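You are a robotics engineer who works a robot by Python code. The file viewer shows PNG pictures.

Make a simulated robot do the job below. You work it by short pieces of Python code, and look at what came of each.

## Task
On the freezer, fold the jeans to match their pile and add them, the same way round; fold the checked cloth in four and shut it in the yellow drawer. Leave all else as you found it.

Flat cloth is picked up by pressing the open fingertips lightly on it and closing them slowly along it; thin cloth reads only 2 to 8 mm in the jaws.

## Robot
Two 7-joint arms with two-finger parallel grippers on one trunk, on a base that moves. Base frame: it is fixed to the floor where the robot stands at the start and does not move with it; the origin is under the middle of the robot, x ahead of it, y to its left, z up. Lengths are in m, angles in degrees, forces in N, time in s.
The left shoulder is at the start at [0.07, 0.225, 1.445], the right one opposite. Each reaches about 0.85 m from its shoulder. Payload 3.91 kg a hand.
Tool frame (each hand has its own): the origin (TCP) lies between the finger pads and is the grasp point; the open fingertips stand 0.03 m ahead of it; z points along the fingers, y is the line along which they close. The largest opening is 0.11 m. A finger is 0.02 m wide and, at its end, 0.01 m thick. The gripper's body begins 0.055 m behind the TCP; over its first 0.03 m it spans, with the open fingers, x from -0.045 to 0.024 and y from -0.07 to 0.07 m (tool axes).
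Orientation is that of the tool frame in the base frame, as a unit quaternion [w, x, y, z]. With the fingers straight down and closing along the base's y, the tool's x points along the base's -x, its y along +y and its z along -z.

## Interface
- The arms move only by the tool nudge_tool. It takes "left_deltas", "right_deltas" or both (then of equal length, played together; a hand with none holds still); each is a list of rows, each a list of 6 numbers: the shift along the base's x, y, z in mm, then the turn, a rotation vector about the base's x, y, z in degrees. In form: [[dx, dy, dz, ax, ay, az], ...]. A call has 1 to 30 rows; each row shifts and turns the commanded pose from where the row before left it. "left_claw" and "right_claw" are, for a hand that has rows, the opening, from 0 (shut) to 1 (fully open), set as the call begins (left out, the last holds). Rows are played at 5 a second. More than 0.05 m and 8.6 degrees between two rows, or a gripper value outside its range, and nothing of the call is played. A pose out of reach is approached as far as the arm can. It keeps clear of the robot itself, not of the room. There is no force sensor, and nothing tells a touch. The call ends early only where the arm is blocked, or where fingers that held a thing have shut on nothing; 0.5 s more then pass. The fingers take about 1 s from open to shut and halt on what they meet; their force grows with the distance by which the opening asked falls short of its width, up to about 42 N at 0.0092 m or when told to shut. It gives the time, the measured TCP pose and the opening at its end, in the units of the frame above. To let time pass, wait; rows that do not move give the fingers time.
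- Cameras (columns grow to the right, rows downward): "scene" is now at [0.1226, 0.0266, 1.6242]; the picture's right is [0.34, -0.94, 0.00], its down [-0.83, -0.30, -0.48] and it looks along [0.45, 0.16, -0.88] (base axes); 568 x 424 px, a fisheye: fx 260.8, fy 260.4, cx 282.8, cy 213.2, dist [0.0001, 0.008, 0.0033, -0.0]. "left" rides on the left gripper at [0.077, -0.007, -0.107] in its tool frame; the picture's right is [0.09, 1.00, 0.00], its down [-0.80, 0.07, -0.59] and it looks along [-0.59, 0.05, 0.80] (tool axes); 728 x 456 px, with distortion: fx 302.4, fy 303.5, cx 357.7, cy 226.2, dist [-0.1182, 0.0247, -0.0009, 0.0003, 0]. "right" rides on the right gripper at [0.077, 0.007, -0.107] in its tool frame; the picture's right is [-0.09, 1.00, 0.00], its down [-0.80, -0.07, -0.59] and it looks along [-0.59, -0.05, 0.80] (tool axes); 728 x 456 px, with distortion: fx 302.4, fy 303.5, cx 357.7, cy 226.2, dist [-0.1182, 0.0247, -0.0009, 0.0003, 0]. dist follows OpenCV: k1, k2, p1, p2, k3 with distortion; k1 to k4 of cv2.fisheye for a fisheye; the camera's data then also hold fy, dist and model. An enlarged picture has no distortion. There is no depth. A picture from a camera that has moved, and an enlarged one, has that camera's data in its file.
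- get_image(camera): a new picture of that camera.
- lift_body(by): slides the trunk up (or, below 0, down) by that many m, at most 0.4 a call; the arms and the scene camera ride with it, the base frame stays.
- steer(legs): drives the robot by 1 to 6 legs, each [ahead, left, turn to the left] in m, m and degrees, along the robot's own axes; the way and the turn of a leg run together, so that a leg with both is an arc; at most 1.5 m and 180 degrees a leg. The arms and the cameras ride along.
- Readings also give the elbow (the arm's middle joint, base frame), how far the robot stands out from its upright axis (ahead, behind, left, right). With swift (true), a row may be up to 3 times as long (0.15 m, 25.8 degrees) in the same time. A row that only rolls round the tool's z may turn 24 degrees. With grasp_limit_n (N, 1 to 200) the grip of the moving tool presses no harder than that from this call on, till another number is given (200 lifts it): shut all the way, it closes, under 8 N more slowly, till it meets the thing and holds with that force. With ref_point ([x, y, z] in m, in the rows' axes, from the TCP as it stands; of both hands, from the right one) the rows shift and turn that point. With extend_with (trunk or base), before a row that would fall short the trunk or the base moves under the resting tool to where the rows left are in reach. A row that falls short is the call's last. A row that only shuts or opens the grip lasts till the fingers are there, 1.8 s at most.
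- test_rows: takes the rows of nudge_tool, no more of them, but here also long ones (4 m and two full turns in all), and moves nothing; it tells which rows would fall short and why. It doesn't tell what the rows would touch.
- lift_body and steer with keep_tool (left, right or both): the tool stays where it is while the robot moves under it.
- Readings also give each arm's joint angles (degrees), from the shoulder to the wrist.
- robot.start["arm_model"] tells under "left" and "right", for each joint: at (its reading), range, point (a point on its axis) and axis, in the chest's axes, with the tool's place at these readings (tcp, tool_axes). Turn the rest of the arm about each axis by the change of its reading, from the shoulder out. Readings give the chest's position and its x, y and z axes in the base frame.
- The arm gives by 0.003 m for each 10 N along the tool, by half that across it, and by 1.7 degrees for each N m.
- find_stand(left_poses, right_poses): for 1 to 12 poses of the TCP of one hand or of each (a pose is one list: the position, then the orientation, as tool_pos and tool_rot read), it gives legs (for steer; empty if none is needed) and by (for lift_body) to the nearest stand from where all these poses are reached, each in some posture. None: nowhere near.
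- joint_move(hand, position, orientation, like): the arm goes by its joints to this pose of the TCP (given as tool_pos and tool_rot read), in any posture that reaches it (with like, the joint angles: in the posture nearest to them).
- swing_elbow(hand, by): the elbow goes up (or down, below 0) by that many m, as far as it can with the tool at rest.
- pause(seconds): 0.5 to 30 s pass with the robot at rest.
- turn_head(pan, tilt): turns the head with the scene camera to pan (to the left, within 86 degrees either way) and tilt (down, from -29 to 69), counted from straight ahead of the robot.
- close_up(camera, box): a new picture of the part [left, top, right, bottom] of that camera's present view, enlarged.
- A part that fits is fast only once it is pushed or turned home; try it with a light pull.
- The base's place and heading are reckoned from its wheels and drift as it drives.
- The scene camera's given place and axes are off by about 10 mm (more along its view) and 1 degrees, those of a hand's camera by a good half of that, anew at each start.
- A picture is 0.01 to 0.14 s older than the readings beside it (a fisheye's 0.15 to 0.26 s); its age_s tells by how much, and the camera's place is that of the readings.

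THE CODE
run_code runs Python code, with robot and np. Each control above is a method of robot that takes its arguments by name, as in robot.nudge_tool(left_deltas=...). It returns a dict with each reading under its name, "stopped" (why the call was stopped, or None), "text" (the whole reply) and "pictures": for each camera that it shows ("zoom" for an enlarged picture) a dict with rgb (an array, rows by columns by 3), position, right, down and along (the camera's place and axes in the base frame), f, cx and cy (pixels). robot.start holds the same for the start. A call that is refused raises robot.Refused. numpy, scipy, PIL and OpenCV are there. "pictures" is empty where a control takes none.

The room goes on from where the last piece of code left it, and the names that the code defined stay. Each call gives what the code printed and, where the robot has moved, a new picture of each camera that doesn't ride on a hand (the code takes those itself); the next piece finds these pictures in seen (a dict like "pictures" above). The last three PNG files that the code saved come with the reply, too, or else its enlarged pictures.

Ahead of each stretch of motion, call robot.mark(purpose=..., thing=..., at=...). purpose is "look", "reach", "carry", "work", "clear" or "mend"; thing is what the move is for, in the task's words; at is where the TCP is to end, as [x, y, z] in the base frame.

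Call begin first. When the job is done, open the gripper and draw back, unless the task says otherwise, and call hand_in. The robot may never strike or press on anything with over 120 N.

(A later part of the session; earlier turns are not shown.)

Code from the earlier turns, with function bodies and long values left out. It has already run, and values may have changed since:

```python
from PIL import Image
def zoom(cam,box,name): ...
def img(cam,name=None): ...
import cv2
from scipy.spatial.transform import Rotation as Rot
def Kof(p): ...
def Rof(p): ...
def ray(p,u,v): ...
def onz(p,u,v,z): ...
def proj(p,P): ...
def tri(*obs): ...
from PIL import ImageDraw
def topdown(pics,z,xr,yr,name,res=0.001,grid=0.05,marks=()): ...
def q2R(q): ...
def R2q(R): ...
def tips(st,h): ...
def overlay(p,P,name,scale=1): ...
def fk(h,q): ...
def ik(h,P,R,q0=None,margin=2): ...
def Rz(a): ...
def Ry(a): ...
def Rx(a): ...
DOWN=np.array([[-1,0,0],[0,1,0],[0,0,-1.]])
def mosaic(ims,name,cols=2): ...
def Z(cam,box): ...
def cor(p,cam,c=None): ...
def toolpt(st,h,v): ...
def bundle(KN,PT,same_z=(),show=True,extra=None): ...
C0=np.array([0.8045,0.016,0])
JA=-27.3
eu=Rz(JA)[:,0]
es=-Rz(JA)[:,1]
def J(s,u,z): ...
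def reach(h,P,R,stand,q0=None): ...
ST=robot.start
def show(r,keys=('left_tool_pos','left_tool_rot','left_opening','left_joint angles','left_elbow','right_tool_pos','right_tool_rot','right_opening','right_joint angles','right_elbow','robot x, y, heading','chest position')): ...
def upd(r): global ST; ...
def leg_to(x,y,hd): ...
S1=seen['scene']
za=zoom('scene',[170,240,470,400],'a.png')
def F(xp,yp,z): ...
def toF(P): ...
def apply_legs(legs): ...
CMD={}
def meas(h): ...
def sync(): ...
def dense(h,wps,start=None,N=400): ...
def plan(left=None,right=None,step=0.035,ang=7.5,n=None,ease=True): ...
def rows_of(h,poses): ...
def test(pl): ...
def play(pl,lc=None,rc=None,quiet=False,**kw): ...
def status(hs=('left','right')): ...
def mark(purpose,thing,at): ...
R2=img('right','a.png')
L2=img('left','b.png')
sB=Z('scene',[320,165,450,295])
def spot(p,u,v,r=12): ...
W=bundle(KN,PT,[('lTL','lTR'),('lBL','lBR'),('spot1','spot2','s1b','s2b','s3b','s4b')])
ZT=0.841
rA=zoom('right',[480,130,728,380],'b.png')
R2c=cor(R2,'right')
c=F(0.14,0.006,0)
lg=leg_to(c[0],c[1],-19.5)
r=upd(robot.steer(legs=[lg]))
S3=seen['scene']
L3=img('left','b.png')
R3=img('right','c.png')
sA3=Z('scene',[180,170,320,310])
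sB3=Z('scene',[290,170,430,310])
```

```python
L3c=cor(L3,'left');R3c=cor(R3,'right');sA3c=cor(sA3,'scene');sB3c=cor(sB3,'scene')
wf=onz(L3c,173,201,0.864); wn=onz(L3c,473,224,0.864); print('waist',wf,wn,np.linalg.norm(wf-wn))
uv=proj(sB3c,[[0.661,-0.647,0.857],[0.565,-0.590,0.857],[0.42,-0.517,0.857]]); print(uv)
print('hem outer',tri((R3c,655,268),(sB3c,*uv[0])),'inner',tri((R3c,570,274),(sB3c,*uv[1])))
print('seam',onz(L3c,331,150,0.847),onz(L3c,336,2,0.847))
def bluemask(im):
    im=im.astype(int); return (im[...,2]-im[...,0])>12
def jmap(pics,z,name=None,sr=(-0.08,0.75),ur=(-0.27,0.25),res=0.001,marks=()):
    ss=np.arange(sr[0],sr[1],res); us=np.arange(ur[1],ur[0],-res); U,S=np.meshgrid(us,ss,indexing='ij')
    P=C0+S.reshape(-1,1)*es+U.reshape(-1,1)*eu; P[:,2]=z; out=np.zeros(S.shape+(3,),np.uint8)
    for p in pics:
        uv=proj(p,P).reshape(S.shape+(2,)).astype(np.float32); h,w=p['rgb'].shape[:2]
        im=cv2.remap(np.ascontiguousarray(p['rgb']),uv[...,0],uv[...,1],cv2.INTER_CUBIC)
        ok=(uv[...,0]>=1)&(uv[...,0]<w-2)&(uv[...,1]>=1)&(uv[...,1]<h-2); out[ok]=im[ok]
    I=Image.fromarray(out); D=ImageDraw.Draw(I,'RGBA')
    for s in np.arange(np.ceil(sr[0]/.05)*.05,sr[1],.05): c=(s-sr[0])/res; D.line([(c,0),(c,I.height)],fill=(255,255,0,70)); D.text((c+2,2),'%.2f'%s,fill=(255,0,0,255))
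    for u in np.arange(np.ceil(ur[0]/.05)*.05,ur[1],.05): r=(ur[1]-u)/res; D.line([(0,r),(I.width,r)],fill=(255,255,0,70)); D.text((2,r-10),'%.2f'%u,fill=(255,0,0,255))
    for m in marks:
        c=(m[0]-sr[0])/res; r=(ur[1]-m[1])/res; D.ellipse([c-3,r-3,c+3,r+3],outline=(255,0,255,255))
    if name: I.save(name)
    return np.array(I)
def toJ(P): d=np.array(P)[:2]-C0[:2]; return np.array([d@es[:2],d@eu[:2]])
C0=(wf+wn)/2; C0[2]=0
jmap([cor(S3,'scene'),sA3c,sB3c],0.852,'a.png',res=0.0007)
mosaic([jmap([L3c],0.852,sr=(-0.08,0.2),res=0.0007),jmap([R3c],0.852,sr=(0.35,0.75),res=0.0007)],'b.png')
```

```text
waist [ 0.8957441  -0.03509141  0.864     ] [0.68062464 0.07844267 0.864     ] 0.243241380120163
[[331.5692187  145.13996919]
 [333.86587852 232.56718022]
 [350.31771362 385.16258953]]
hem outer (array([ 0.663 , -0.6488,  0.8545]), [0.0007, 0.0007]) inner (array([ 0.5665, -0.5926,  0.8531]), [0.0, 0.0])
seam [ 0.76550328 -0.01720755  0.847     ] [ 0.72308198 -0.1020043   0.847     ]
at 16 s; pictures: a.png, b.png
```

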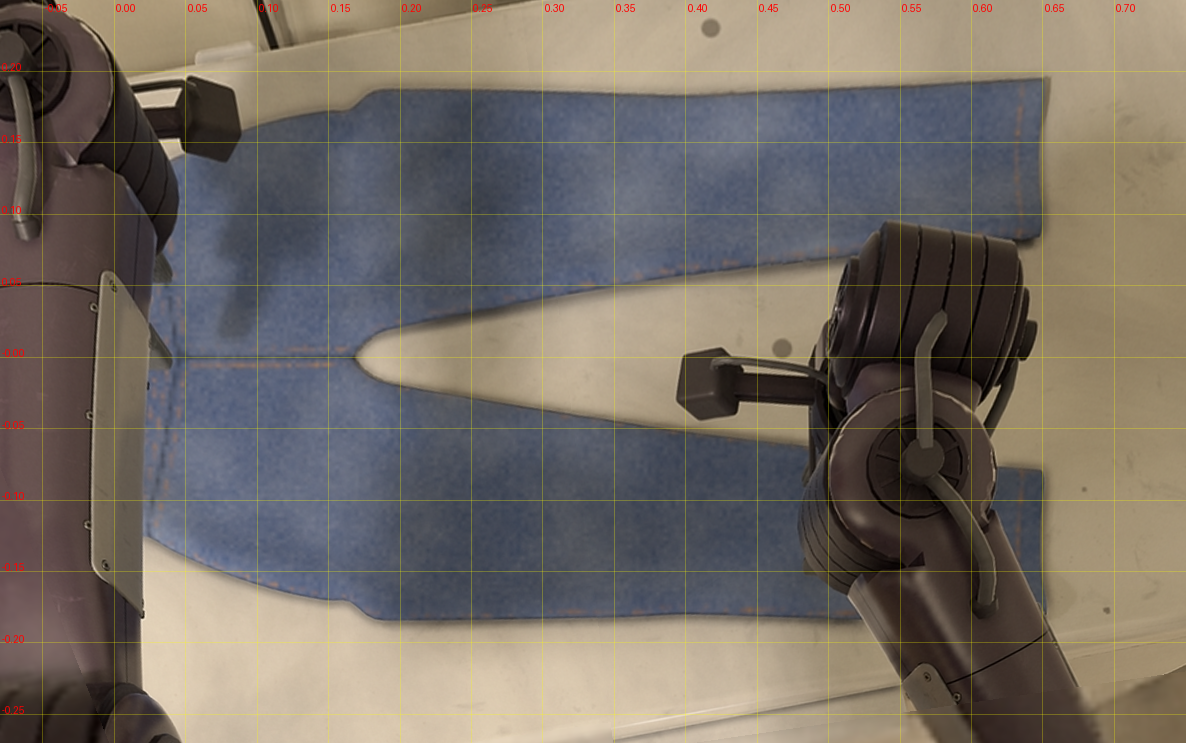

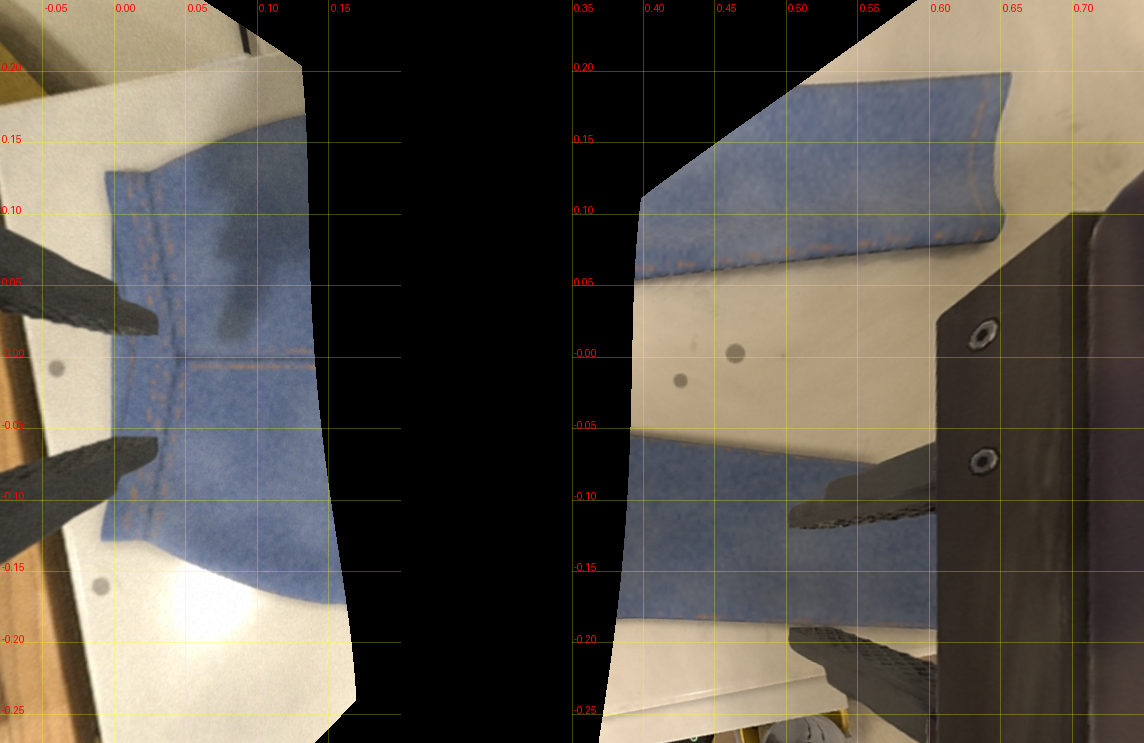

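```python
RL=Rz(JA+90)@DOWN; RR=Rz(JA-90)@DOWN
sL,sR=0.062,0.555; UL,UR=0.146,0.190
gL=J(sL,UL-0.0175,ZT+0.03); gR=J(sR,UR-0.0175,ZT+0.03)
def stand(cz): 
    x,y,h=ST['robot x, y, heading']; cp=ST['chest position']; return (cp[0],cp[1],h,cz)
for cz in(1.2,1.17,1.14):
    print(cz,reach('left',gL,RL,stand(cz),ST['left_joint angles']),reach('right',gR,RR,stand(cz),ST['right_joint angles']))
    print('   end',reach('left',J(sL,-0.11,0.885),Rot.from_rotvec(es*np.radians(-25)).as_matrix()@RL,stand(cz),ST['left_joint angles']),reach('right',J(sR,-0.15,0.885),Rot.from_rotvec(es*np.radians(-25)).as_matrix()@RR,stand(cz),ST['right_joint angles']))
print((Rot.from_rotvec(es*np.radians(-25)).as_matrix()@RL)[:,2], eu)
```

```text
1.2 (array([ 67.3,  -4.4,  -0.5,  18.7,  17. , -86.1,  69.8]), 0.0, 0.0) (array([ 57.5,   4.5,   1.6,  35.9,  15.5, -93.9,  77.4]), 0.0, 0.0)
   end (array([  11.4,    2.2,   -2.2,   99.9,   -0. , -113. ,   83.6]), 53.3, 23.2) (array([ -12.8,   -1.8,    6.1,  125.7,    0. , -113. ,   91.2]), 50.4, 25.0)
1.17 (array([ 67. ,  -4.6,  -2.4,  24. ,  22.1, -91.3,  65.5]), 0.0, 0.0) (array([ 58.2,   4.9,   0.1,  39.5,  17.2, -98.3,  76.2]), 0.0, 0.0)
   end (array([  10.7,    2.3,   -2. ,  104.6,   -0. , -113. ,   83.5]), 60.1, 27.3) (array([-1.390e+01, -1.900e+00,  6.100e+00,  1.306e+02,  1.000e-01,
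       -1.130e+02,  9.120e+01]), 57.8, 28.6)
1.14 (array([ 67.7,  -4.4,  -4.4,  27.4,  24.9, -95.9,  63.4]), 0.0, 0.0) (array([  59.5,    5.5,   -1.4,   42. ,   18.4, -102.4,   75.4]), 0.0, 0.0)
   end (array([  10.4,    2.5,   -1.9,  108.9,   -0. , -113. ,   83.3]), 66.9, 31.3) (array([-1.480e+01, -2.000e+00,  6.000e+00,  1.351e+02,  1.000e-01,
       -1.130e+02,  9.130e+01]), 65.6, 32.3)
[-0.37554587  0.19383368 -0.90630779] [ 0.88861723 -0.45864955 -0.        ]
at 16 s; pictures: none, as the robot has not moved
```

```python
def RV(ax,a): return Rot.from_rotvec(np.array(ax,float)*np.radians(a)).as_matrix()
for t in (15,25,35):
    print(t,reach('left',J(sL,-0.11,0.885),RV(es,t)@RL,stand(1.2),ST['left_joint angles']),reach('right',J(sR,-0.15,0.885),RV(es,t)@RR,stand(1.2),ST['right_joint angles']))
mark('reach','jeans',gR)
pl=plan(left=[(J(sL,0.045,0.935),RL)],right=[(J(sR,0.085,0.935),RR)]); test(pl); play(pl,lc=0.41,rc=0.41)
r=upd(robot.lift_body(by=-0.245,keep_tool='both')); print(r['stopped']); status(); sync()
pl=plan(left=[(J(sL,0.11,0.925),RL),(gL+[0,0,0.035],RL)],right=[(J(sR,0.15,0.925),RR),(gR+[0,0,0.035],RR)],step=0.03); test(pl); play(pl)
L4=img('left','a.png'); R4=img('right','b.png')
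```

```text
15 (array([   5.8,   12.1,  -12.6,  116.3,   39.8, -108.3,   59. ]), 0.0, 0.0) (array([ -15.9,   18.8,   -8.4,  136.4,   36.6, -106.3,   78.9]), 0.0, 0.0)
25 (array([ -0.7,   6. ,  -9.4, 121.3,  43.6, -96.5,  50.9]), 0.0, 0.0) (array([-23.6,  16.9,  -9.2, 140.5,  39.6, -91.7,  75.8]), 0.0, 0.0)
35 (array([ -6.9, -11.4,  -1.4, 125.4,  40.7, -82. ,  36.9]), 0.0, 0.0) (array([-25.9,   1.6, -12.6, 142. ,  63.4, -73.8,  41.4]), 0.0, 0.0)
TEST: every row is in reach
left pos [ 0.7996 -0.0532  0.9348] err mm [-0.1  0.9 -0.2] rot err 0.1 open 0.0437 q [42.9, -6.4, 4.5, 32.5, 28.3, -73.2, 56.5] elbow [0.475, 0.049, 1.24]
right pos [ 0.6091 -0.5106  0.9346] err mm [-0.1 -0.1 -0.4] rot err 0.3 open 0.0439 q [34.8, 0.2, 7.3, 45.6, 21.9, -79.2, 69.6] elbow [0.303, -0.337, 1.21]
t 18.6 chest [0.1452, -0.0376, 1.4448] base [0.1396, -0.0411, -19.8]
None
left pos [ 0.7987 -0.053   0.9366] err mm [-1.   1.1  1.6] rot err 0.1 open 0.0437 q [43.4, 3.9, -17.1, 66.0, 40.4, -112.3, 54.5] elbow [0.493, 0.092, 1.036]
right pos [ 0.6087 -0.5107  0.9357] err mm [-0.5 -0.2  0.7] rot err 0.1 open 0.0439 q [36.7, 8.7, -5.3, 75.0, 26.2, -113.4, 72.1] elbow [0.295, -0.377, 1.015]
t 22.1 chest [0.1442, -0.0372, 1.2405] base [0.1396, -0.0411, -19.8]
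TEST: every row is in reach
left pos [ 0.8776 -0.0944  0.9047] err mm [ 3.7 -2.  -1.3] rot err 0.1 open 0.0437 q [69.9, -5.1, 0.6, 14.1, 21.2, -83.4, 66.2] elbow [0.542, 0.03, 1.157]
right pos [ 0.6868 -0.5496  0.9052] err mm [-0.1  1.  -0.8] rot err 0.3 open 0.0439 q [56.6, 4.0, 1.0, 37.5, 21.1, -94.0, 72.8] elbow [0.366, -0.379, 1.093]
t 24.3 chest [0.1452, -0.0377, 1.2405] base [0.1396, -0.041, -19.8]
at 24 s; pictures: scene, a.png, b.png
```

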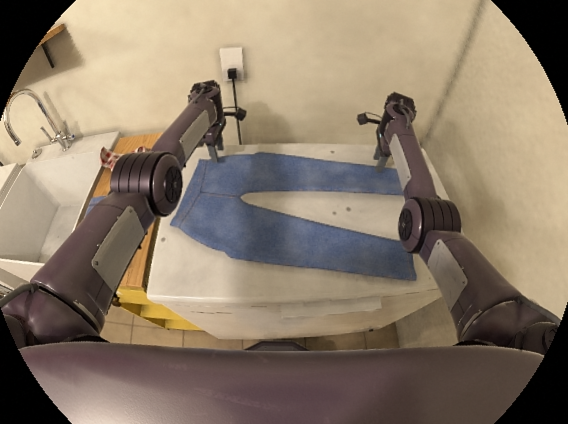

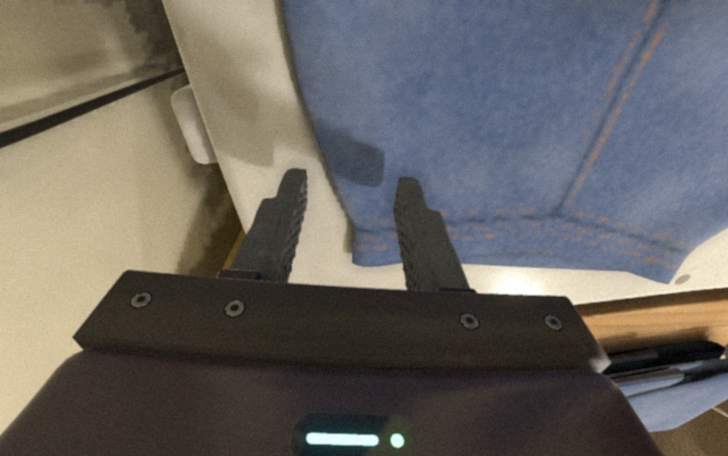

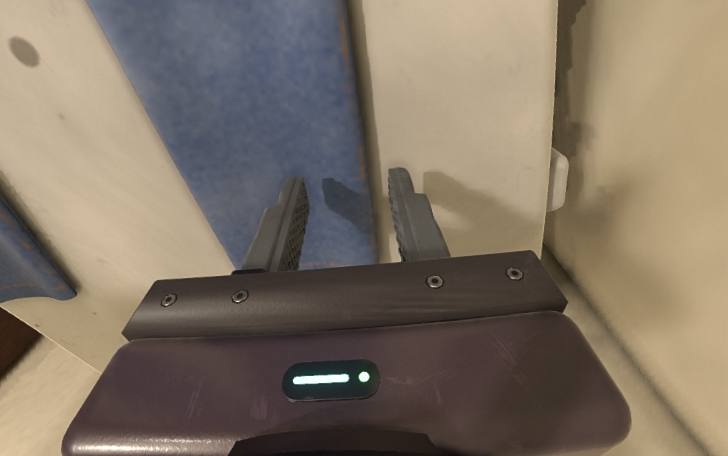

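```python
L4c=cor(L4,'left');R4c=cor(R4,'right')
print('L',toJ(meas('left')[0]),'R',toJ(meas('right')[0]))
print('wf',tri((L3c,173,201),(L4c,353,264)),'wn',tri((L3c,473,224),(L4c,670,283)))
for z in (0.85,0.86):
    print(z,[toJ(onz(L4c,u,v,z)).round(3) for u,v in ((355,228),(335,190),(320,150),(300,100))],[toJ(onz(R4c,u,v,z)).round(3) for u,v in ((376,255),(370,200),(360,100))])
pl=plan(left=[(gL+[0,0,0.001],RL)],right=[(gR+[0,0,0.001],RR)],n=4); test(pl)
```

```text
L [0.06213636 0.13269431] R [0.55414526 0.17192341]
wf (array([ 0.903 , -0.0327,  0.8565]), [0.0004, 0.0004]) wn (array([0.681 , 0.0782, 0.8649]), [0.0005, 0.0005])
0.85 [array([0.021, 0.128]), array([0.047, 0.142]), array([0.071, 0.151]), array([0.097, 0.162])] [array([0.626, 0.184]), array([0.578, 0.183]), array([0.515, 0.183])]
0.86 [array([0.028, 0.128]), array([0.053, 0.142]), array([0.076, 0.15 ]), array([0.1 , 0.16])] [array([0.618, 0.184]), array([0.572, 0.183]), array([0.512, 0.182])]
TEST: left hand would fall short: row 4 (row 4: the arm is stretched; short by 0.006 m and 0.0 degrees; the last pose is in reach with the trunk moved by -0.05 m; with extend_with the robot looks for a place from which the rows are in reach)
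at 24 s; pictures: scene
```

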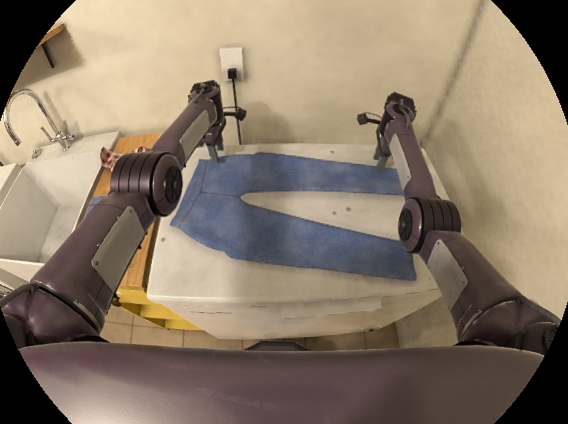

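```python
r=upd(robot.lift_body(by=-0.05,keep_tool='both')); print(r['stopped']); status(); sync()
gL=J(sL,0.147-0.018,ZT+0.03); gR=J(sR,0.183-0.018,ZT+0.03)
pl={'left':[(gL+[0,0,dz],RL) for dz in (0.02,0.009,0.004,0.0015)],'right':[(gR+[0,0,dz],RR) for dz in (0.02,0.009,0.004,0.0015)]}
t=test(pl)
if 'every row' in t['text']:
    play(pl)
    L5=img('left'); R5=img('right')
    mosaic([Z('left',[230,110,480,270])['rgb'],Z('right',[230,110,480,270])['rgb']],'a.png')
```

```text
None
left pos [ 0.8757 -0.0938  0.9053] err mm [ 1.8 -1.4 -0.7] rot err 0.1 open 0.0437 q [67.5, -4.9, -4.2, 26.3, 27.6, -94.0, 61.2] elbow [0.539, 0.031, 1.095]
right pos [ 0.6868 -0.5502  0.9061] err mm [-0.1  0.4  0.1] rot err 0.3 open 0.0439 q [58.3, 5.2, -1.9, 42.5, 23.1, -101.3, 71.7] elbow [0.368, -0.385, 1.051]
t 25.8 chest [0.1449, -0.0375, 1.1909] base [0.1396, -0.0411, -19.8]
TEST: every row is in reach
left pos [ 0.8746 -0.0924  0.883 ] err mm [ 0.2  0.2 10.5] rot err 0.1 open 0.0435 q [68.3, -5.1, -1.7, 20.8, 24.4, -88.9, 63.6] elbow [0.54, 0.031, 1.1]
right pos [ 0.6801 -0.547   0.882 ] err mm [-0.2  0.2  9.5] rot err 0.4 open 0.0437 q [56.0, 4.6, -0.7, 42.1, 23.1, -98.5, 70.9] elbow [0.363, -0.381, 1.041]
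t 26.8 chest [0.1409, -0.0359, 1.1915] base [0.1396, -0.0411, -19.8]
at 27 s; pictures: scene, a.png
```

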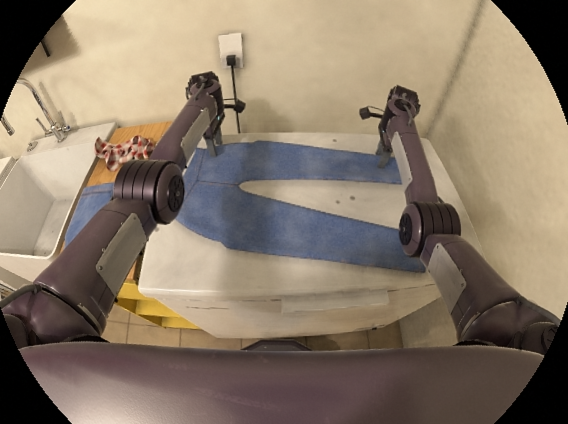

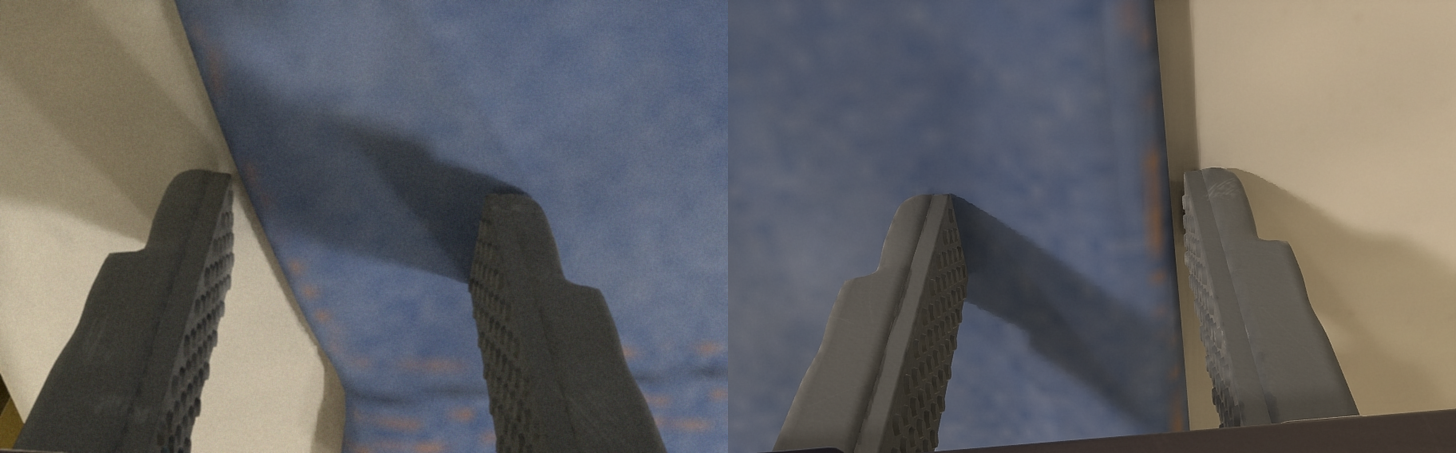

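```python
print('spot1',tri((R3c,*spot(R3,545,112,14)),(R4c,*spot(R4,24,52,20))))
print('s3',tri((L3c,*spot(L3,507,227,12)),(L4c,*spot(L4,682,280,10))))
play({'left':[(CMD['left'][0]+[0,0,0.007],RL)],'right':[(CMD['right'][0]+[0,0,0.0065],RR)]})
mosaic([Z('left',[230,110,480,270])['rgb'],Z('right',[230,110,480,270])['rgb']],'a.png')
```

```text
spot1 (array([ 0.5798, -0.3949,  0.8468]), [0.0001, 0.0001])
s3 (array([0.6468, 0.1133, 0.8415]), [0.0001, 0.0001])
left pos [ 0.8749 -0.0925  0.883 ] err mm [0.5 0.1 3.5] rot err 0.4 open 0.0437 q [68.0, -5.0, -2.0, 21.6, 25.1, -89.9, 63.0] elbow [0.539, 0.031, 1.098]
right pos [ 0.6805 -0.5471  0.8821] err mm [0.2 0.1 3.1] rot err 0.3 open 0.0439 q [56.1, 4.7, -1.1, 42.3, 23.2, -99.3, 70.9] elbow [0.364, -0.381, 1.041]
t 27.3 chest [0.143, -0.0369, 1.1906] base [0.1396, -0.0411, -19.8]
at 27 s; pictures: scene, a.png
```

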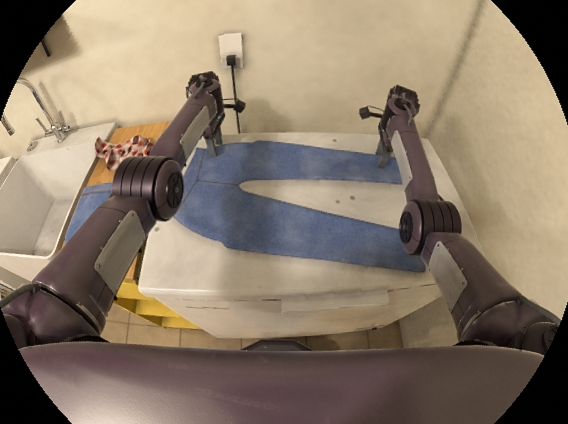

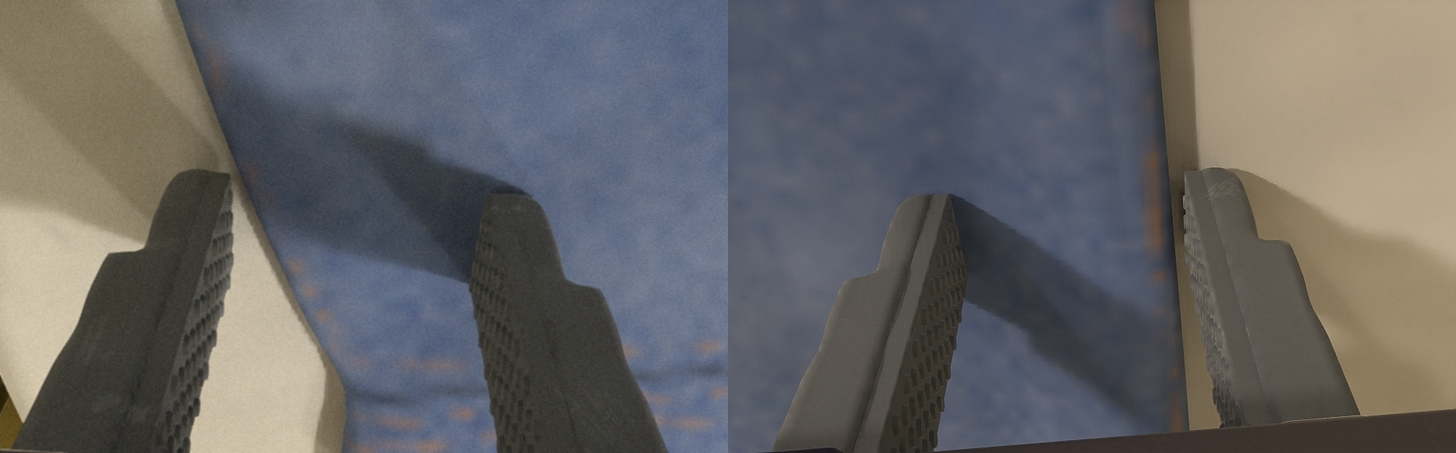

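```python
ZT=0.848
mark('work','jeans',meas('left')[0])
def hold(hs,n,dz=0): return {h:[(CMD[h][0]+[0,0,dz],CMD[h][1])]*n for h in hs}
play(hold(('left','right'),6,0.0012),lc=0,rc=0,grasp_limit_n=7)
mosaic([Z('left',[230,110,480,270])['rgb'],Z('right',[230,110,480,270])['rgb']],'a.png')
```

```text
left pos [ 0.8737 -0.0925  0.8834] err mm [-0.7  0.1  2.7] rot err 0.4 open 0.0044 q [66.4, -5.1, -2.2, 24.6, 26.8, -90.7, 61.2] elbow [0.537, 0.032, 1.09]
right pos [ 0.6798 -0.5463  0.8823] err mm [-0.5  0.9  2.1] rot err 0.4 open 0.0046 q [55.5, 4.7, -0.9, 43.3, 23.5, -99.5, 70.6] elbow [0.362, -0.381, 1.038]
t 30.5 chest [0.1433, -0.0369, 1.191] base [0.1396, -0.0411, -19.8]
at 30 s; pictures: scene, a.png
```

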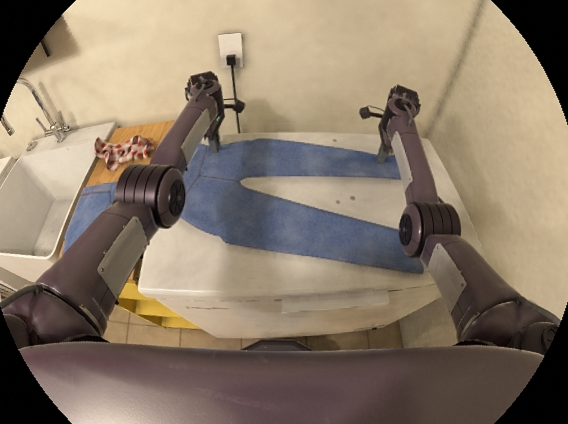

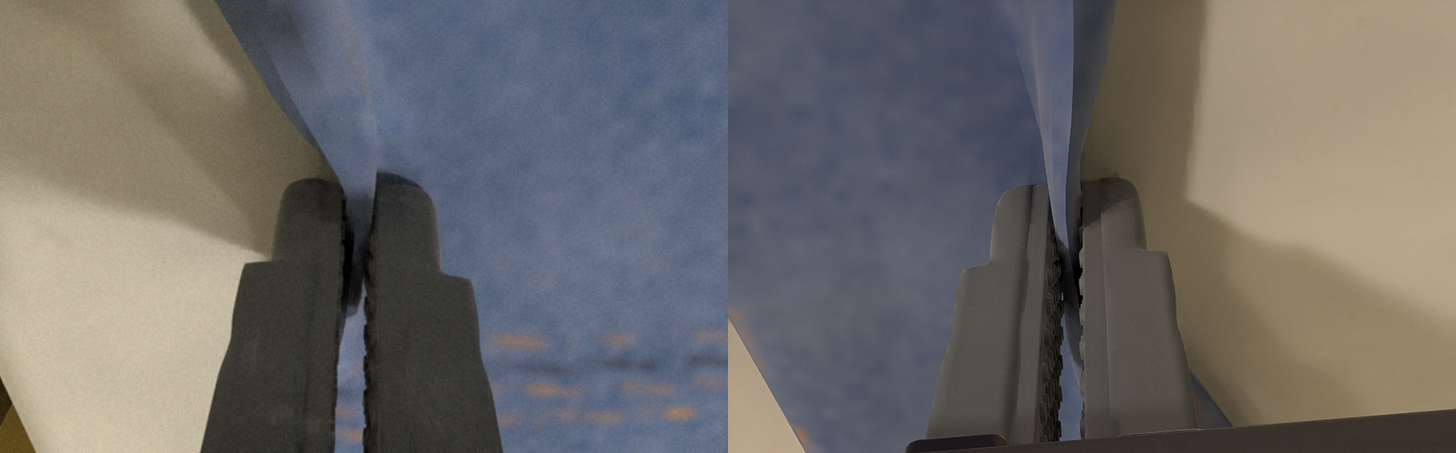

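```python
def scene_pics(boxes=([140,110,300,270],[270,110,450,290])):
    s=img('scene'); return [cor(s,'scene')]+[cor(Z('scene',b),'scene') for b in boxes]
P6=scene_pics(); jmap(P6,0.854,'a.png',res=0.0007,marks=[toJ(meas(h)[0]) for h in('left','right')])
mosaic([img('left')['rgb'],img('right')['rgb']],'b.png')
```

```text
at 30 s; pictures: a.png, b.png
```

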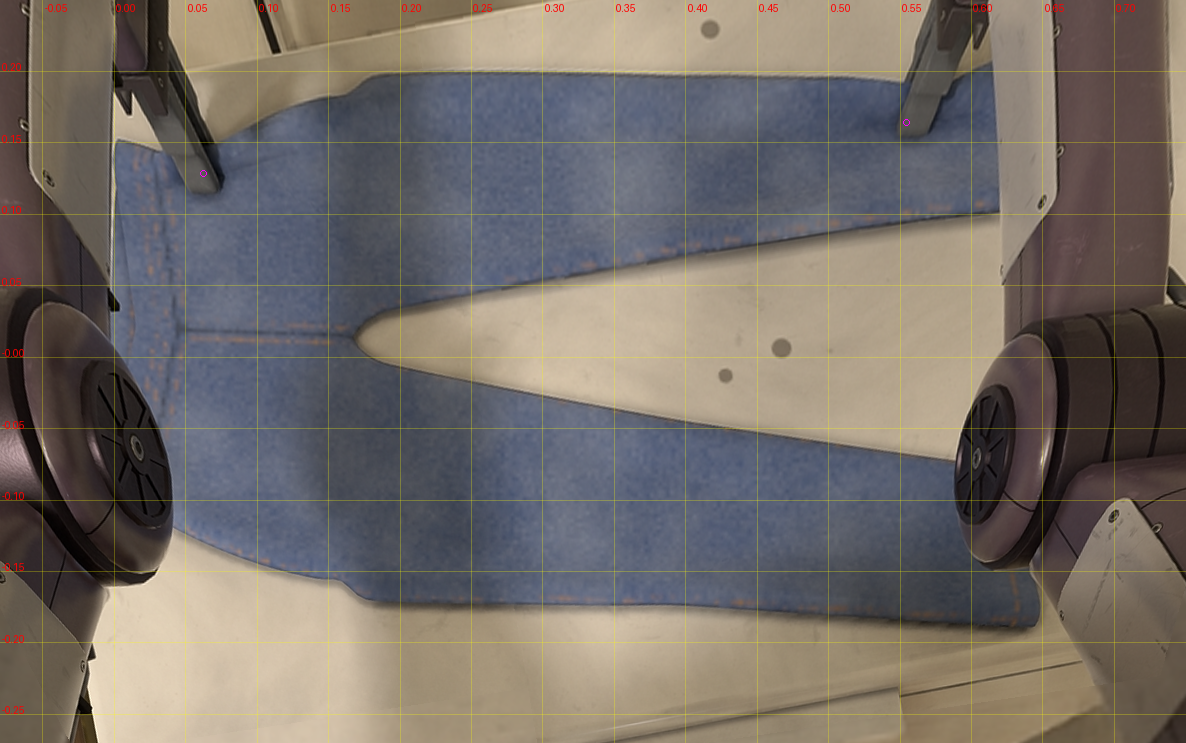

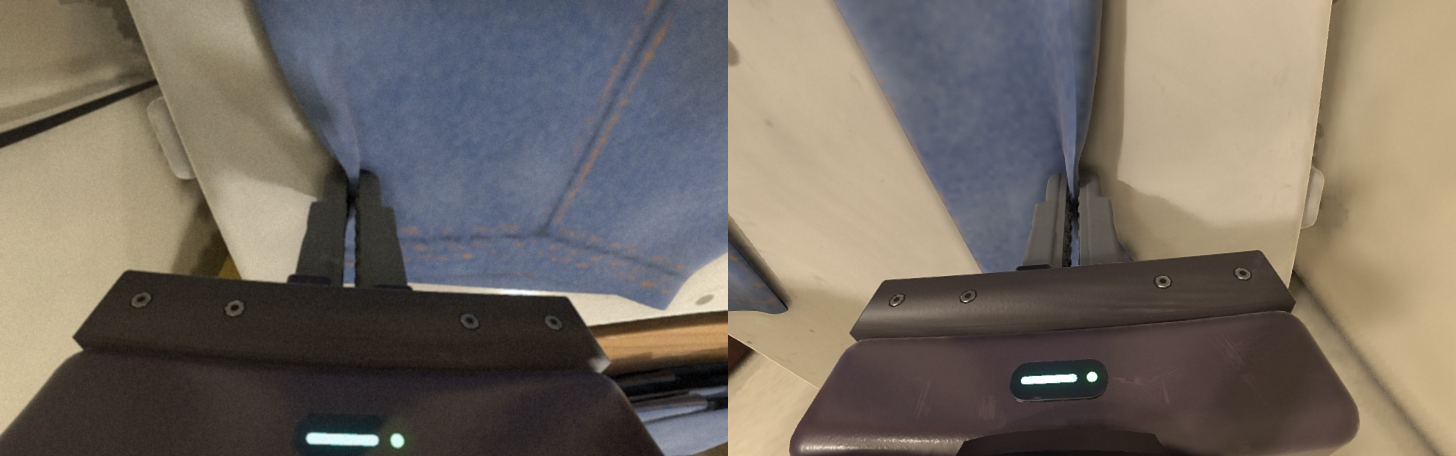

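```python
Z0=0.853
def tip2tcp(P,R): return np.array(P)-R[:,2]*0.03
def arcwps(path,R0_,ax): return [(tip2tcp(J(s,u,Z0+h),RV(ax,t)@R0_),RV(ax,t)@R0_) for s,u,h,t in path]
tl=[0,2,6,11,16,21,25]
pL=[(0.062,0.117,0.04),(0.061,0.087,0.082),(0.06,0.048,0.104),(0.058,0.008,0.108),(0.057,-0.025,0.098),(0.056,-0.06,0.072),(0.055,-0.083,0.042)]
pR=[(0.555,0.155,0.04),(0.554,0.115,0.085),(0.553,0.06,0.108),(0.552,0.0,0.108),(0.551,-0.045,0.085),(0.55,-0.09,0.056),(0.549,-0.125,0.032)]
pl=plan(left=arcwps([(*p,t) for p,t in zip(pL,tl)],RL,es),right=arcwps([(*p,t) for p,t in zip(pR,tl)],RR,es),step=0.022)
t=test(pl); print(len(pl['left']))
if 'every row' in t['text']:
    mark('work','jeans',J(0.055,-0.11,0.89))
    play(pl,lc=0,rc=0,grasp_limit_n=25)
    P7=scene_pics(); jmap(P7,0.86,'a.png',res=0.0007)
    L7=img('left');R7=img('right'); mosaic([L7['rgb'],R7['rgb']],'b.png')
```

```text
TEST: left hand would fall short: row 7, 8, 9, 10, 11 (row 7: joint 6 at its end (1 is at the shoulder); short by 0.004 m and 0.0 degrees; another posture of the arm reaches the last pose; with extend_with the robot looks for a place from which the rows are in reach)
right hand would fall short: row 5, 6, 7, 8, 9, 10, 11, 12 (row 5: joint 6 at its end (1 is at the shoulder); short by 0.005 m and 0.0 degrees; another posture of the arm reaches the last pose; with extend_with the robot looks for a place from which the rows are in reach)
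19
at 30 s; pictures: scene
```

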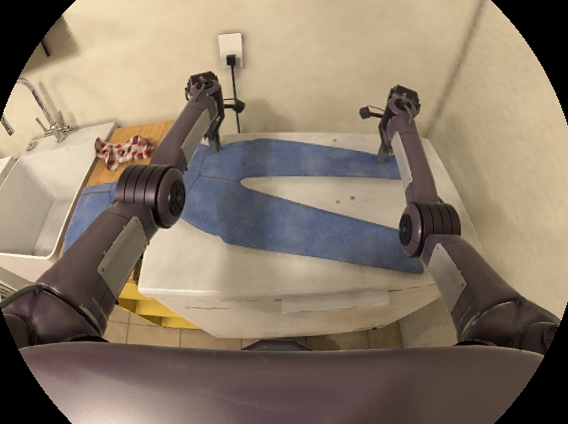

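```python
for tl,tr in (([5,14,22,28,30,30,30],[8,19,28,32,32,30,27]),([8,18,27,33,35,35,33],[10,24,34,38,37,33,28])):
    pl=plan(left=arcwps([(*p,t) for p,t in zip(pL,tl)],RL,es),right=arcwps([(*p,t) for p,t in zip(pR,tr)],RR,es),step=0.022)
    t=test(pl); print(len(pl['left']))
    if 'every row' in t['text']: break
if 'every row' in t['text']:
    mark('work','jeans',J(0.055,-0.11,0.89))
    play(pl,lc=0,rc=0,grasp_limit_n=25)
    P7=scene_pics(); jmap(P7,0.86,'a.png',res=0.0007)
    L7=img('left');R7=img('right'); mosaic([L7['rgb'],R7['rgb']],'b.png')
```

```text
TEST: every row is in reach
19
left pos [0.6735 0.0195 0.9214] err mm [-2.4  1.8  0.4] rot err 0.3 open 0.0037 q [5.2, 12.5, -13.1, 124.5, 56.0, -101.1, 45.5] elbow [0.345, 0.194, 0.898]
right pos [ 0.4123 -0.4015  0.9115] err mm [-0.9  1.1 -0.2] rot err 0.3 open 0.0041 q [-18.0, 22.0, -10.2, 143.3, 38.0, -97.8, 81.4] elbow [0.027, -0.35, 0.917]
t 34.8 chest [0.1414, -0.036, 1.1884] base [0.1396, -0.0411, -19.8]
at 35 s; pictures: scene, a.png, b.png
```

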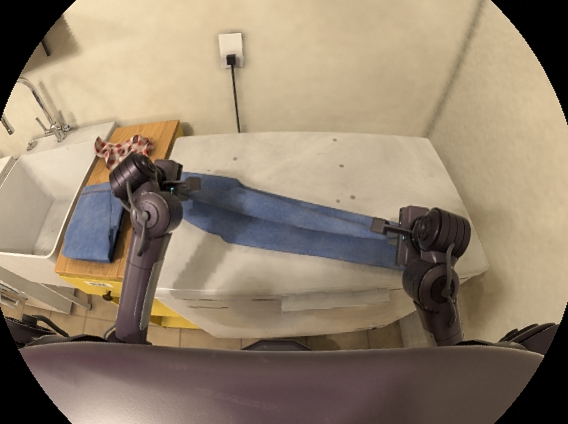

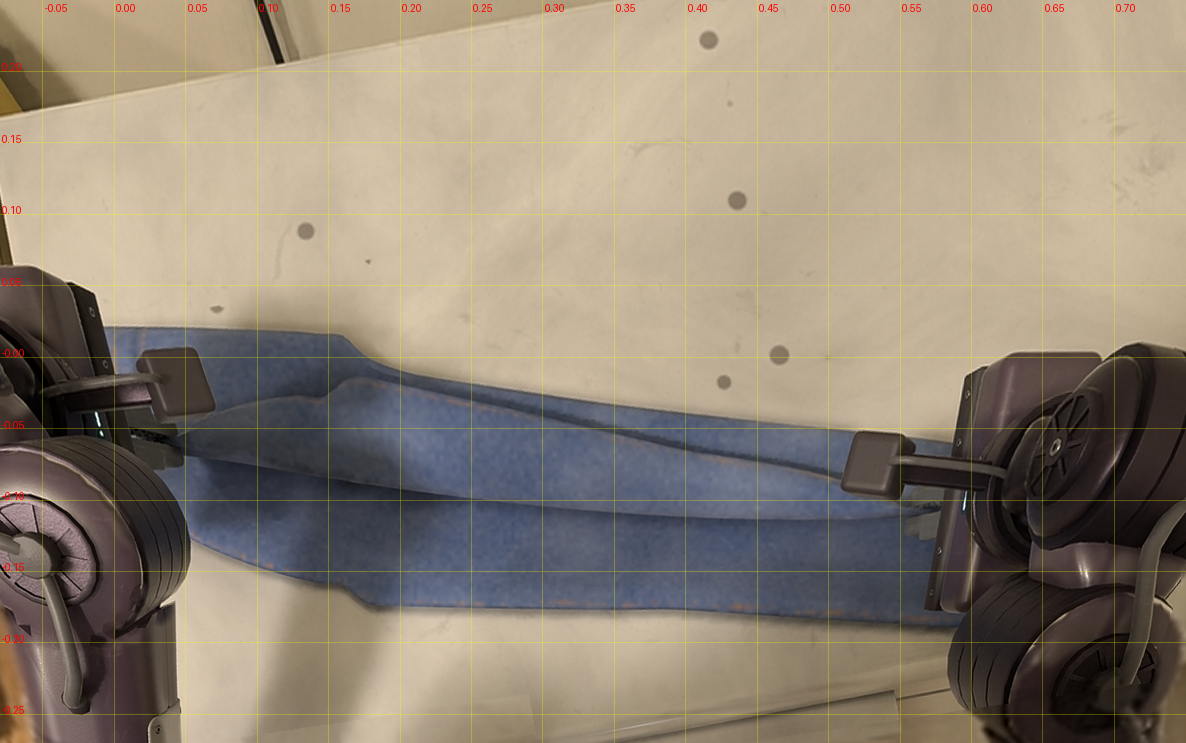

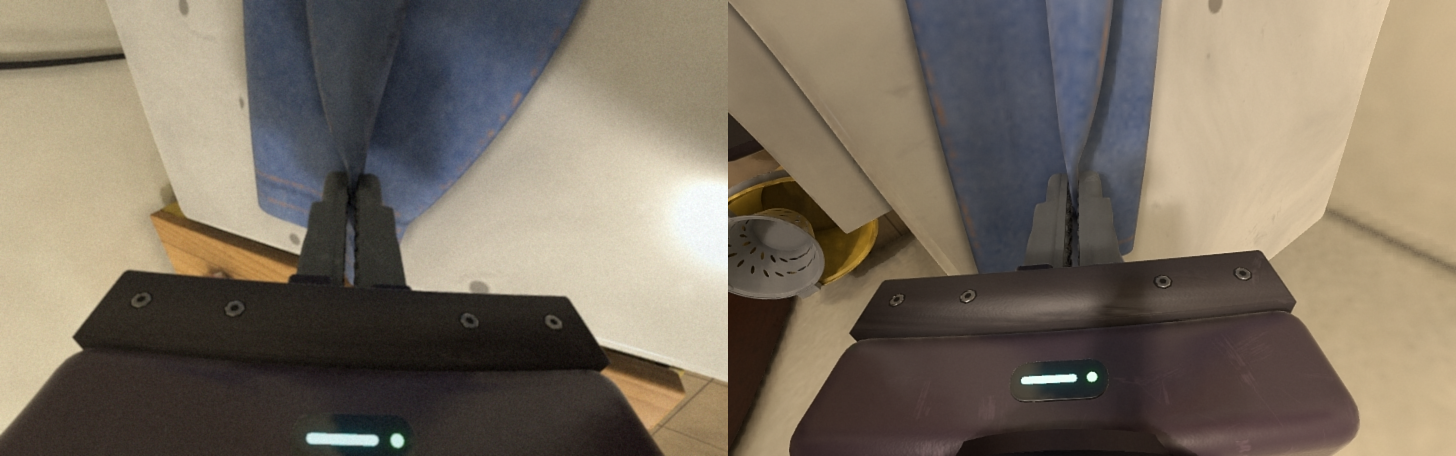

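```python
r=upd(robot.lift_body(by=0.16,keep_tool='both')); print(r['stopped']); status(); sync()
pl=plan(left=arcwps([(0.052,-0.091,0.03,40),(0.051,-0.097,0.018,47)],RL,es),right=arcwps([(0.551,-0.137,0.025,38),(0.552,-0.146,0.018,47)],RR,es),step=0.015,ang=5)
t=test(pl)
if 'every row' in t['text']:
    play(pl)
    P7=scene_pics(([150,130,300,280],[270,130,450,310])); jmap(P7,0.862,'a.png',res=0.0007)
    L7=img('left');R7=img('right'); mosaic([L7['rgb'],R7['rgb']],'b.png')
```

```text
None
left pos [0.6732 0.0195 0.9212] err mm [-2.7  1.8  0.2] rot err 0.1 open 0.0037 q [-0.7, -4.8, -5.1, 118.7, 57.1, -86.6, 28.6] elbow [0.287, 0.122, 0.955]
right pos [ 0.4125 -0.4017  0.9117] err mm [-0.7  0.9 -0. ] rot err 0.3 open 0.0041 q [-24.2, 10.1, -9.2, 136.2, 40.1, -83.7, 70.1] elbow [0.014, -0.282, 0.976]
t 36.3 chest [0.1409, -0.0361, 1.254] base [0.1396, -0.041, -19.8]
TEST: left hand would fall short: row 2, 3, 4, 5, 6 (row 2: the arm would meet the robot's body; short by 0.007 m and 4.0 degrees; another posture of the arm reaches the last pose; with extend_with the robot looks for a place from which the rows are in reach)
at 37 s; pictures: scene
```

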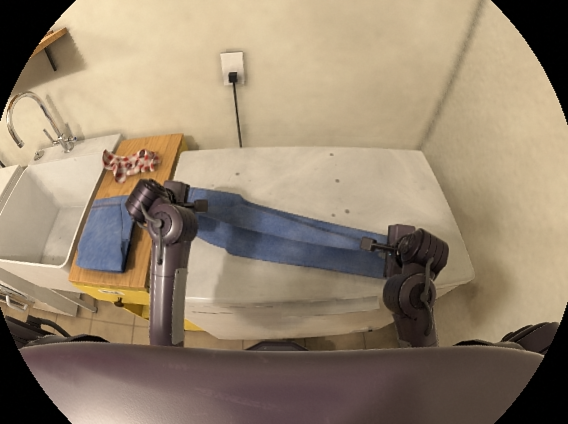

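```python
for a,b in ((33,42),(30,40),(28,35),(25,30)):
    pl=plan(left=arcwps([(0.052,-0.091,0.03,(30+a)/2),(0.051,-0.097,0.016,a)],RL,es),right=arcwps([(0.551,-0.137,0.025,(27+b)/2),(0.552,-0.146,0.016,b)],RR,es),step=0.015,ang=5)
    t=test(pl)
    if 'every row' in t['text']: break
if 'every row' in t['text']:
    play(pl)
    P7=scene_pics(([150,130,300,280],[270,130,450,310])); jmap(P7,0.862,'a.png',res=0.0007)
    L7=img('left');R7=img('right'); mosaic([L7['rgb'],R7['rgb']],'b.png')
```

```text
TEST: left hand would fall short: row 2, 3, 4, 5 (row 2: the arm would meet the robot's body; short by 0.003 m and 0.0 degrees; another posture of the arm reaches the last pose; with extend_with the robot looks for a place from which the rows are in reach)
TEST: left hand would fall short: row 3, 4 (row 3: the arm would meet the robot's body; short by 0.01 m and 0.0 degrees; another posture of the arm reaches the last pose; with extend_with the robot looks for a place from which the rows are in reach)
TEST: every row is in reach
left pos [0.666  0.0257 0.8957] err mm [-0.1 -1.6  0.2] rot err 0.4 open 0.0037 q [-2.7, -9.7, -1.5, 117.0, 55.0, -83.6, 24.8] elbow [0.269, 0.103, 0.958]
right pos [ 0.3902 -0.3924  0.8939] err mm [0.2 1.6 0.3] rot err 0.1 open 0.0041 q [-39.8, -6.8, -0.4, 139.5, 14.4, -63.5, 76.6] elbow [-0.025, -0.177, 1.013]
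t 38.8 chest [0.1409, -0.0356, 1.2541] base [0.1396, -0.0411, -19.8]
at 39 s; pictures: scene, a.png, b.png
```

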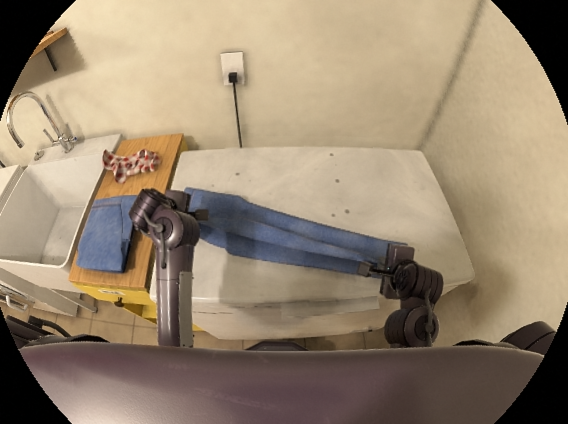

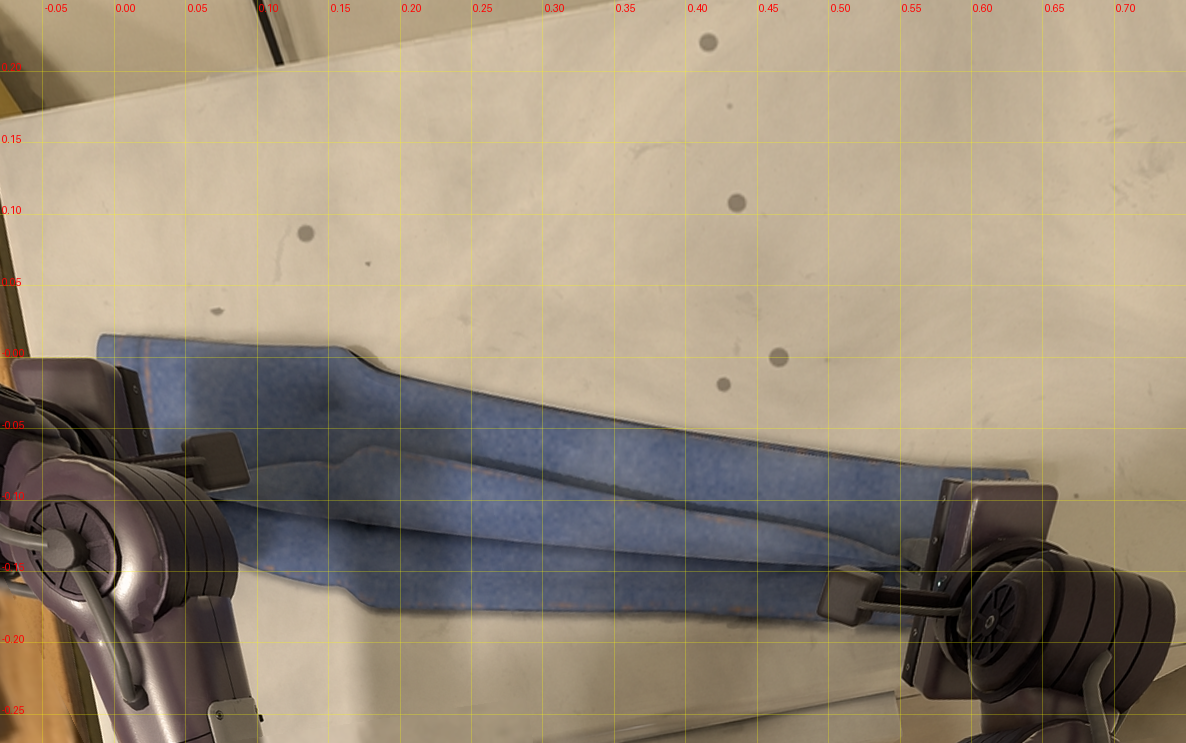

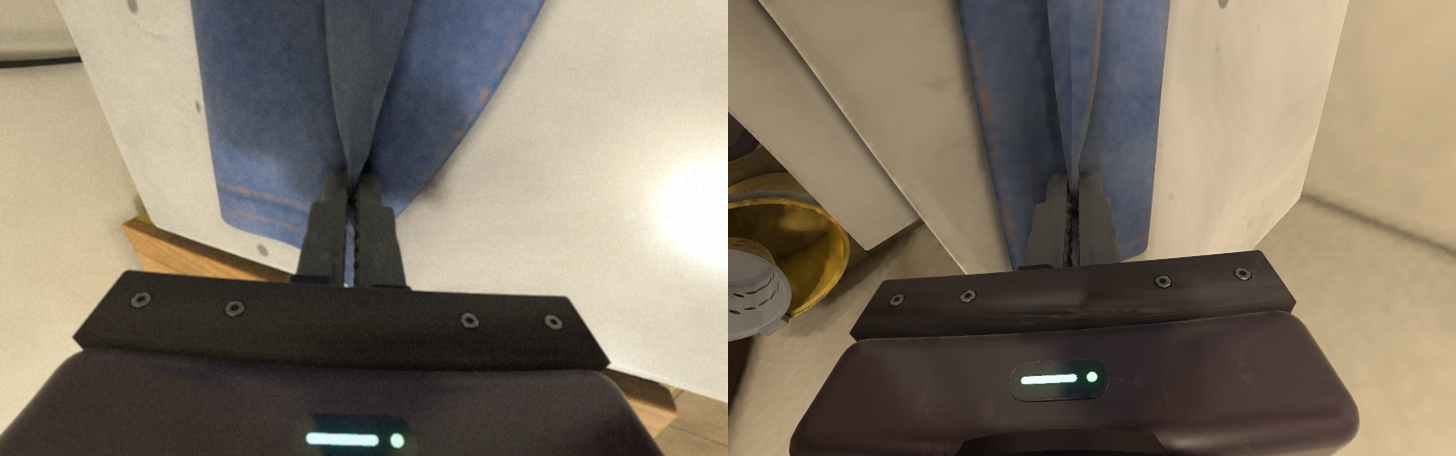

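```python
mark('clear','jeans',J(0.052,-0.125,0.96))
wl=arcwps([(0.051,-0.097,0.019,26),(0.051,-0.099,0.021,23),(0.051,-0.108,0.024,17),(0.051,-0.12,0.03,10),(0.051,-0.128,0.05,5),(0.051,-0.128,0.07,0)],RL,es)
wr=arcwps([(0.552,-0.146,0.020,31),(0.552,-0.148,0.022,27),(0.552,-0.157,0.024,20),(0.552,-0.169,0.03,13),(0.552,-0.176,0.05,9),(0.552,-0.172,0.07,8)],RR,es)
pl={'left':[wl[0]]+wl,'right':[wr[0]]+wr}
t=test(pl)
if 'every row' in t['text']:
    play(pl,lc=0.36,rc=0.36)
    P7=scene_pics(([150,130,300,280],[270,130,450,310])); jmap(P7,0.862,'a.png',res=0.0007)
    L7=img('left');R7=img('right'); mosaic([L7['rgb'],R7['rgb']],'b.png')
```

```text
TEST: left hand would fall short: row 6, 7 (row 6: joint 6 at its end (1 is at the shoulder); short by 0.005 m and 1.0 degrees; another posture of the arm reaches the last pose; with extend_with the robot looks for a place from which the rows are in reach)
at 39 s; pictures: scene
```

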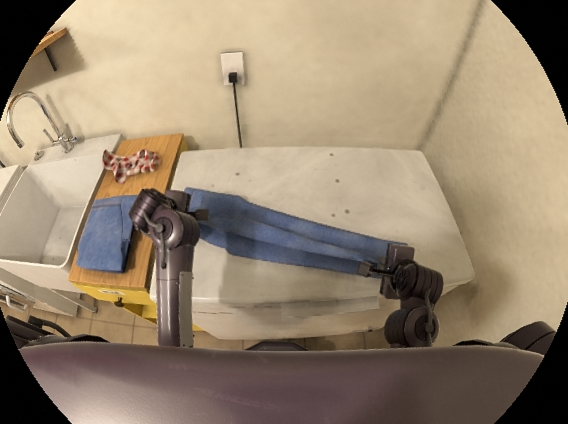

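```python
wl=arcwps([(0.051,-0.097,0.019,26),(0.051,-0.099,0.021,23),(0.051,-0.108,0.024,17),(0.051,-0.12,0.03,12),(0.051,-0.126,0.05,12),(0.051,-0.122,0.07,14)],RL,es)
pl={'left':[wl[0]]+wl,'right':[wr[0]]+wr}
t=test(pl)
if 'every row' in t['text']:
    play(pl,lc=0.36,rc=0.36)
    P7=scene_pics(([150,130,300,280],[270,130,450,310])); jmap(P7,0.862,'a.png',res=0.0007)
    L7=img('left');R7=img('right'); mosaic([L7['rgb'],R7['rgb']],'b.png')
```

```text
TEST: every row is in reach
left pos [0.6516 0.0345 0.9517] err mm [ 1.7 -1.1 -0.4] rot err 0.3 open 0.0398 q [8.2, 21.8, -18.4, 118.8, 54.5, -115.1, 52.7] elbow [0.372, 0.232, 0.978]
right pos [ 0.3794 -0.3889  0.9521] err mm [ 0.9 -0.9 -0.6] rot err 0.3 open 0.0391 q [-16.0, -0.6, 4.7, 139.4, 0.2, -115.1, 92.7] elbow [0.069, -0.247, 0.96]
t 41.7 chest [0.1417, -0.0356, 1.2533] base [0.1396, -0.0411, -19.8]
at 42 s; pictures: scene, a.png, b.png
```

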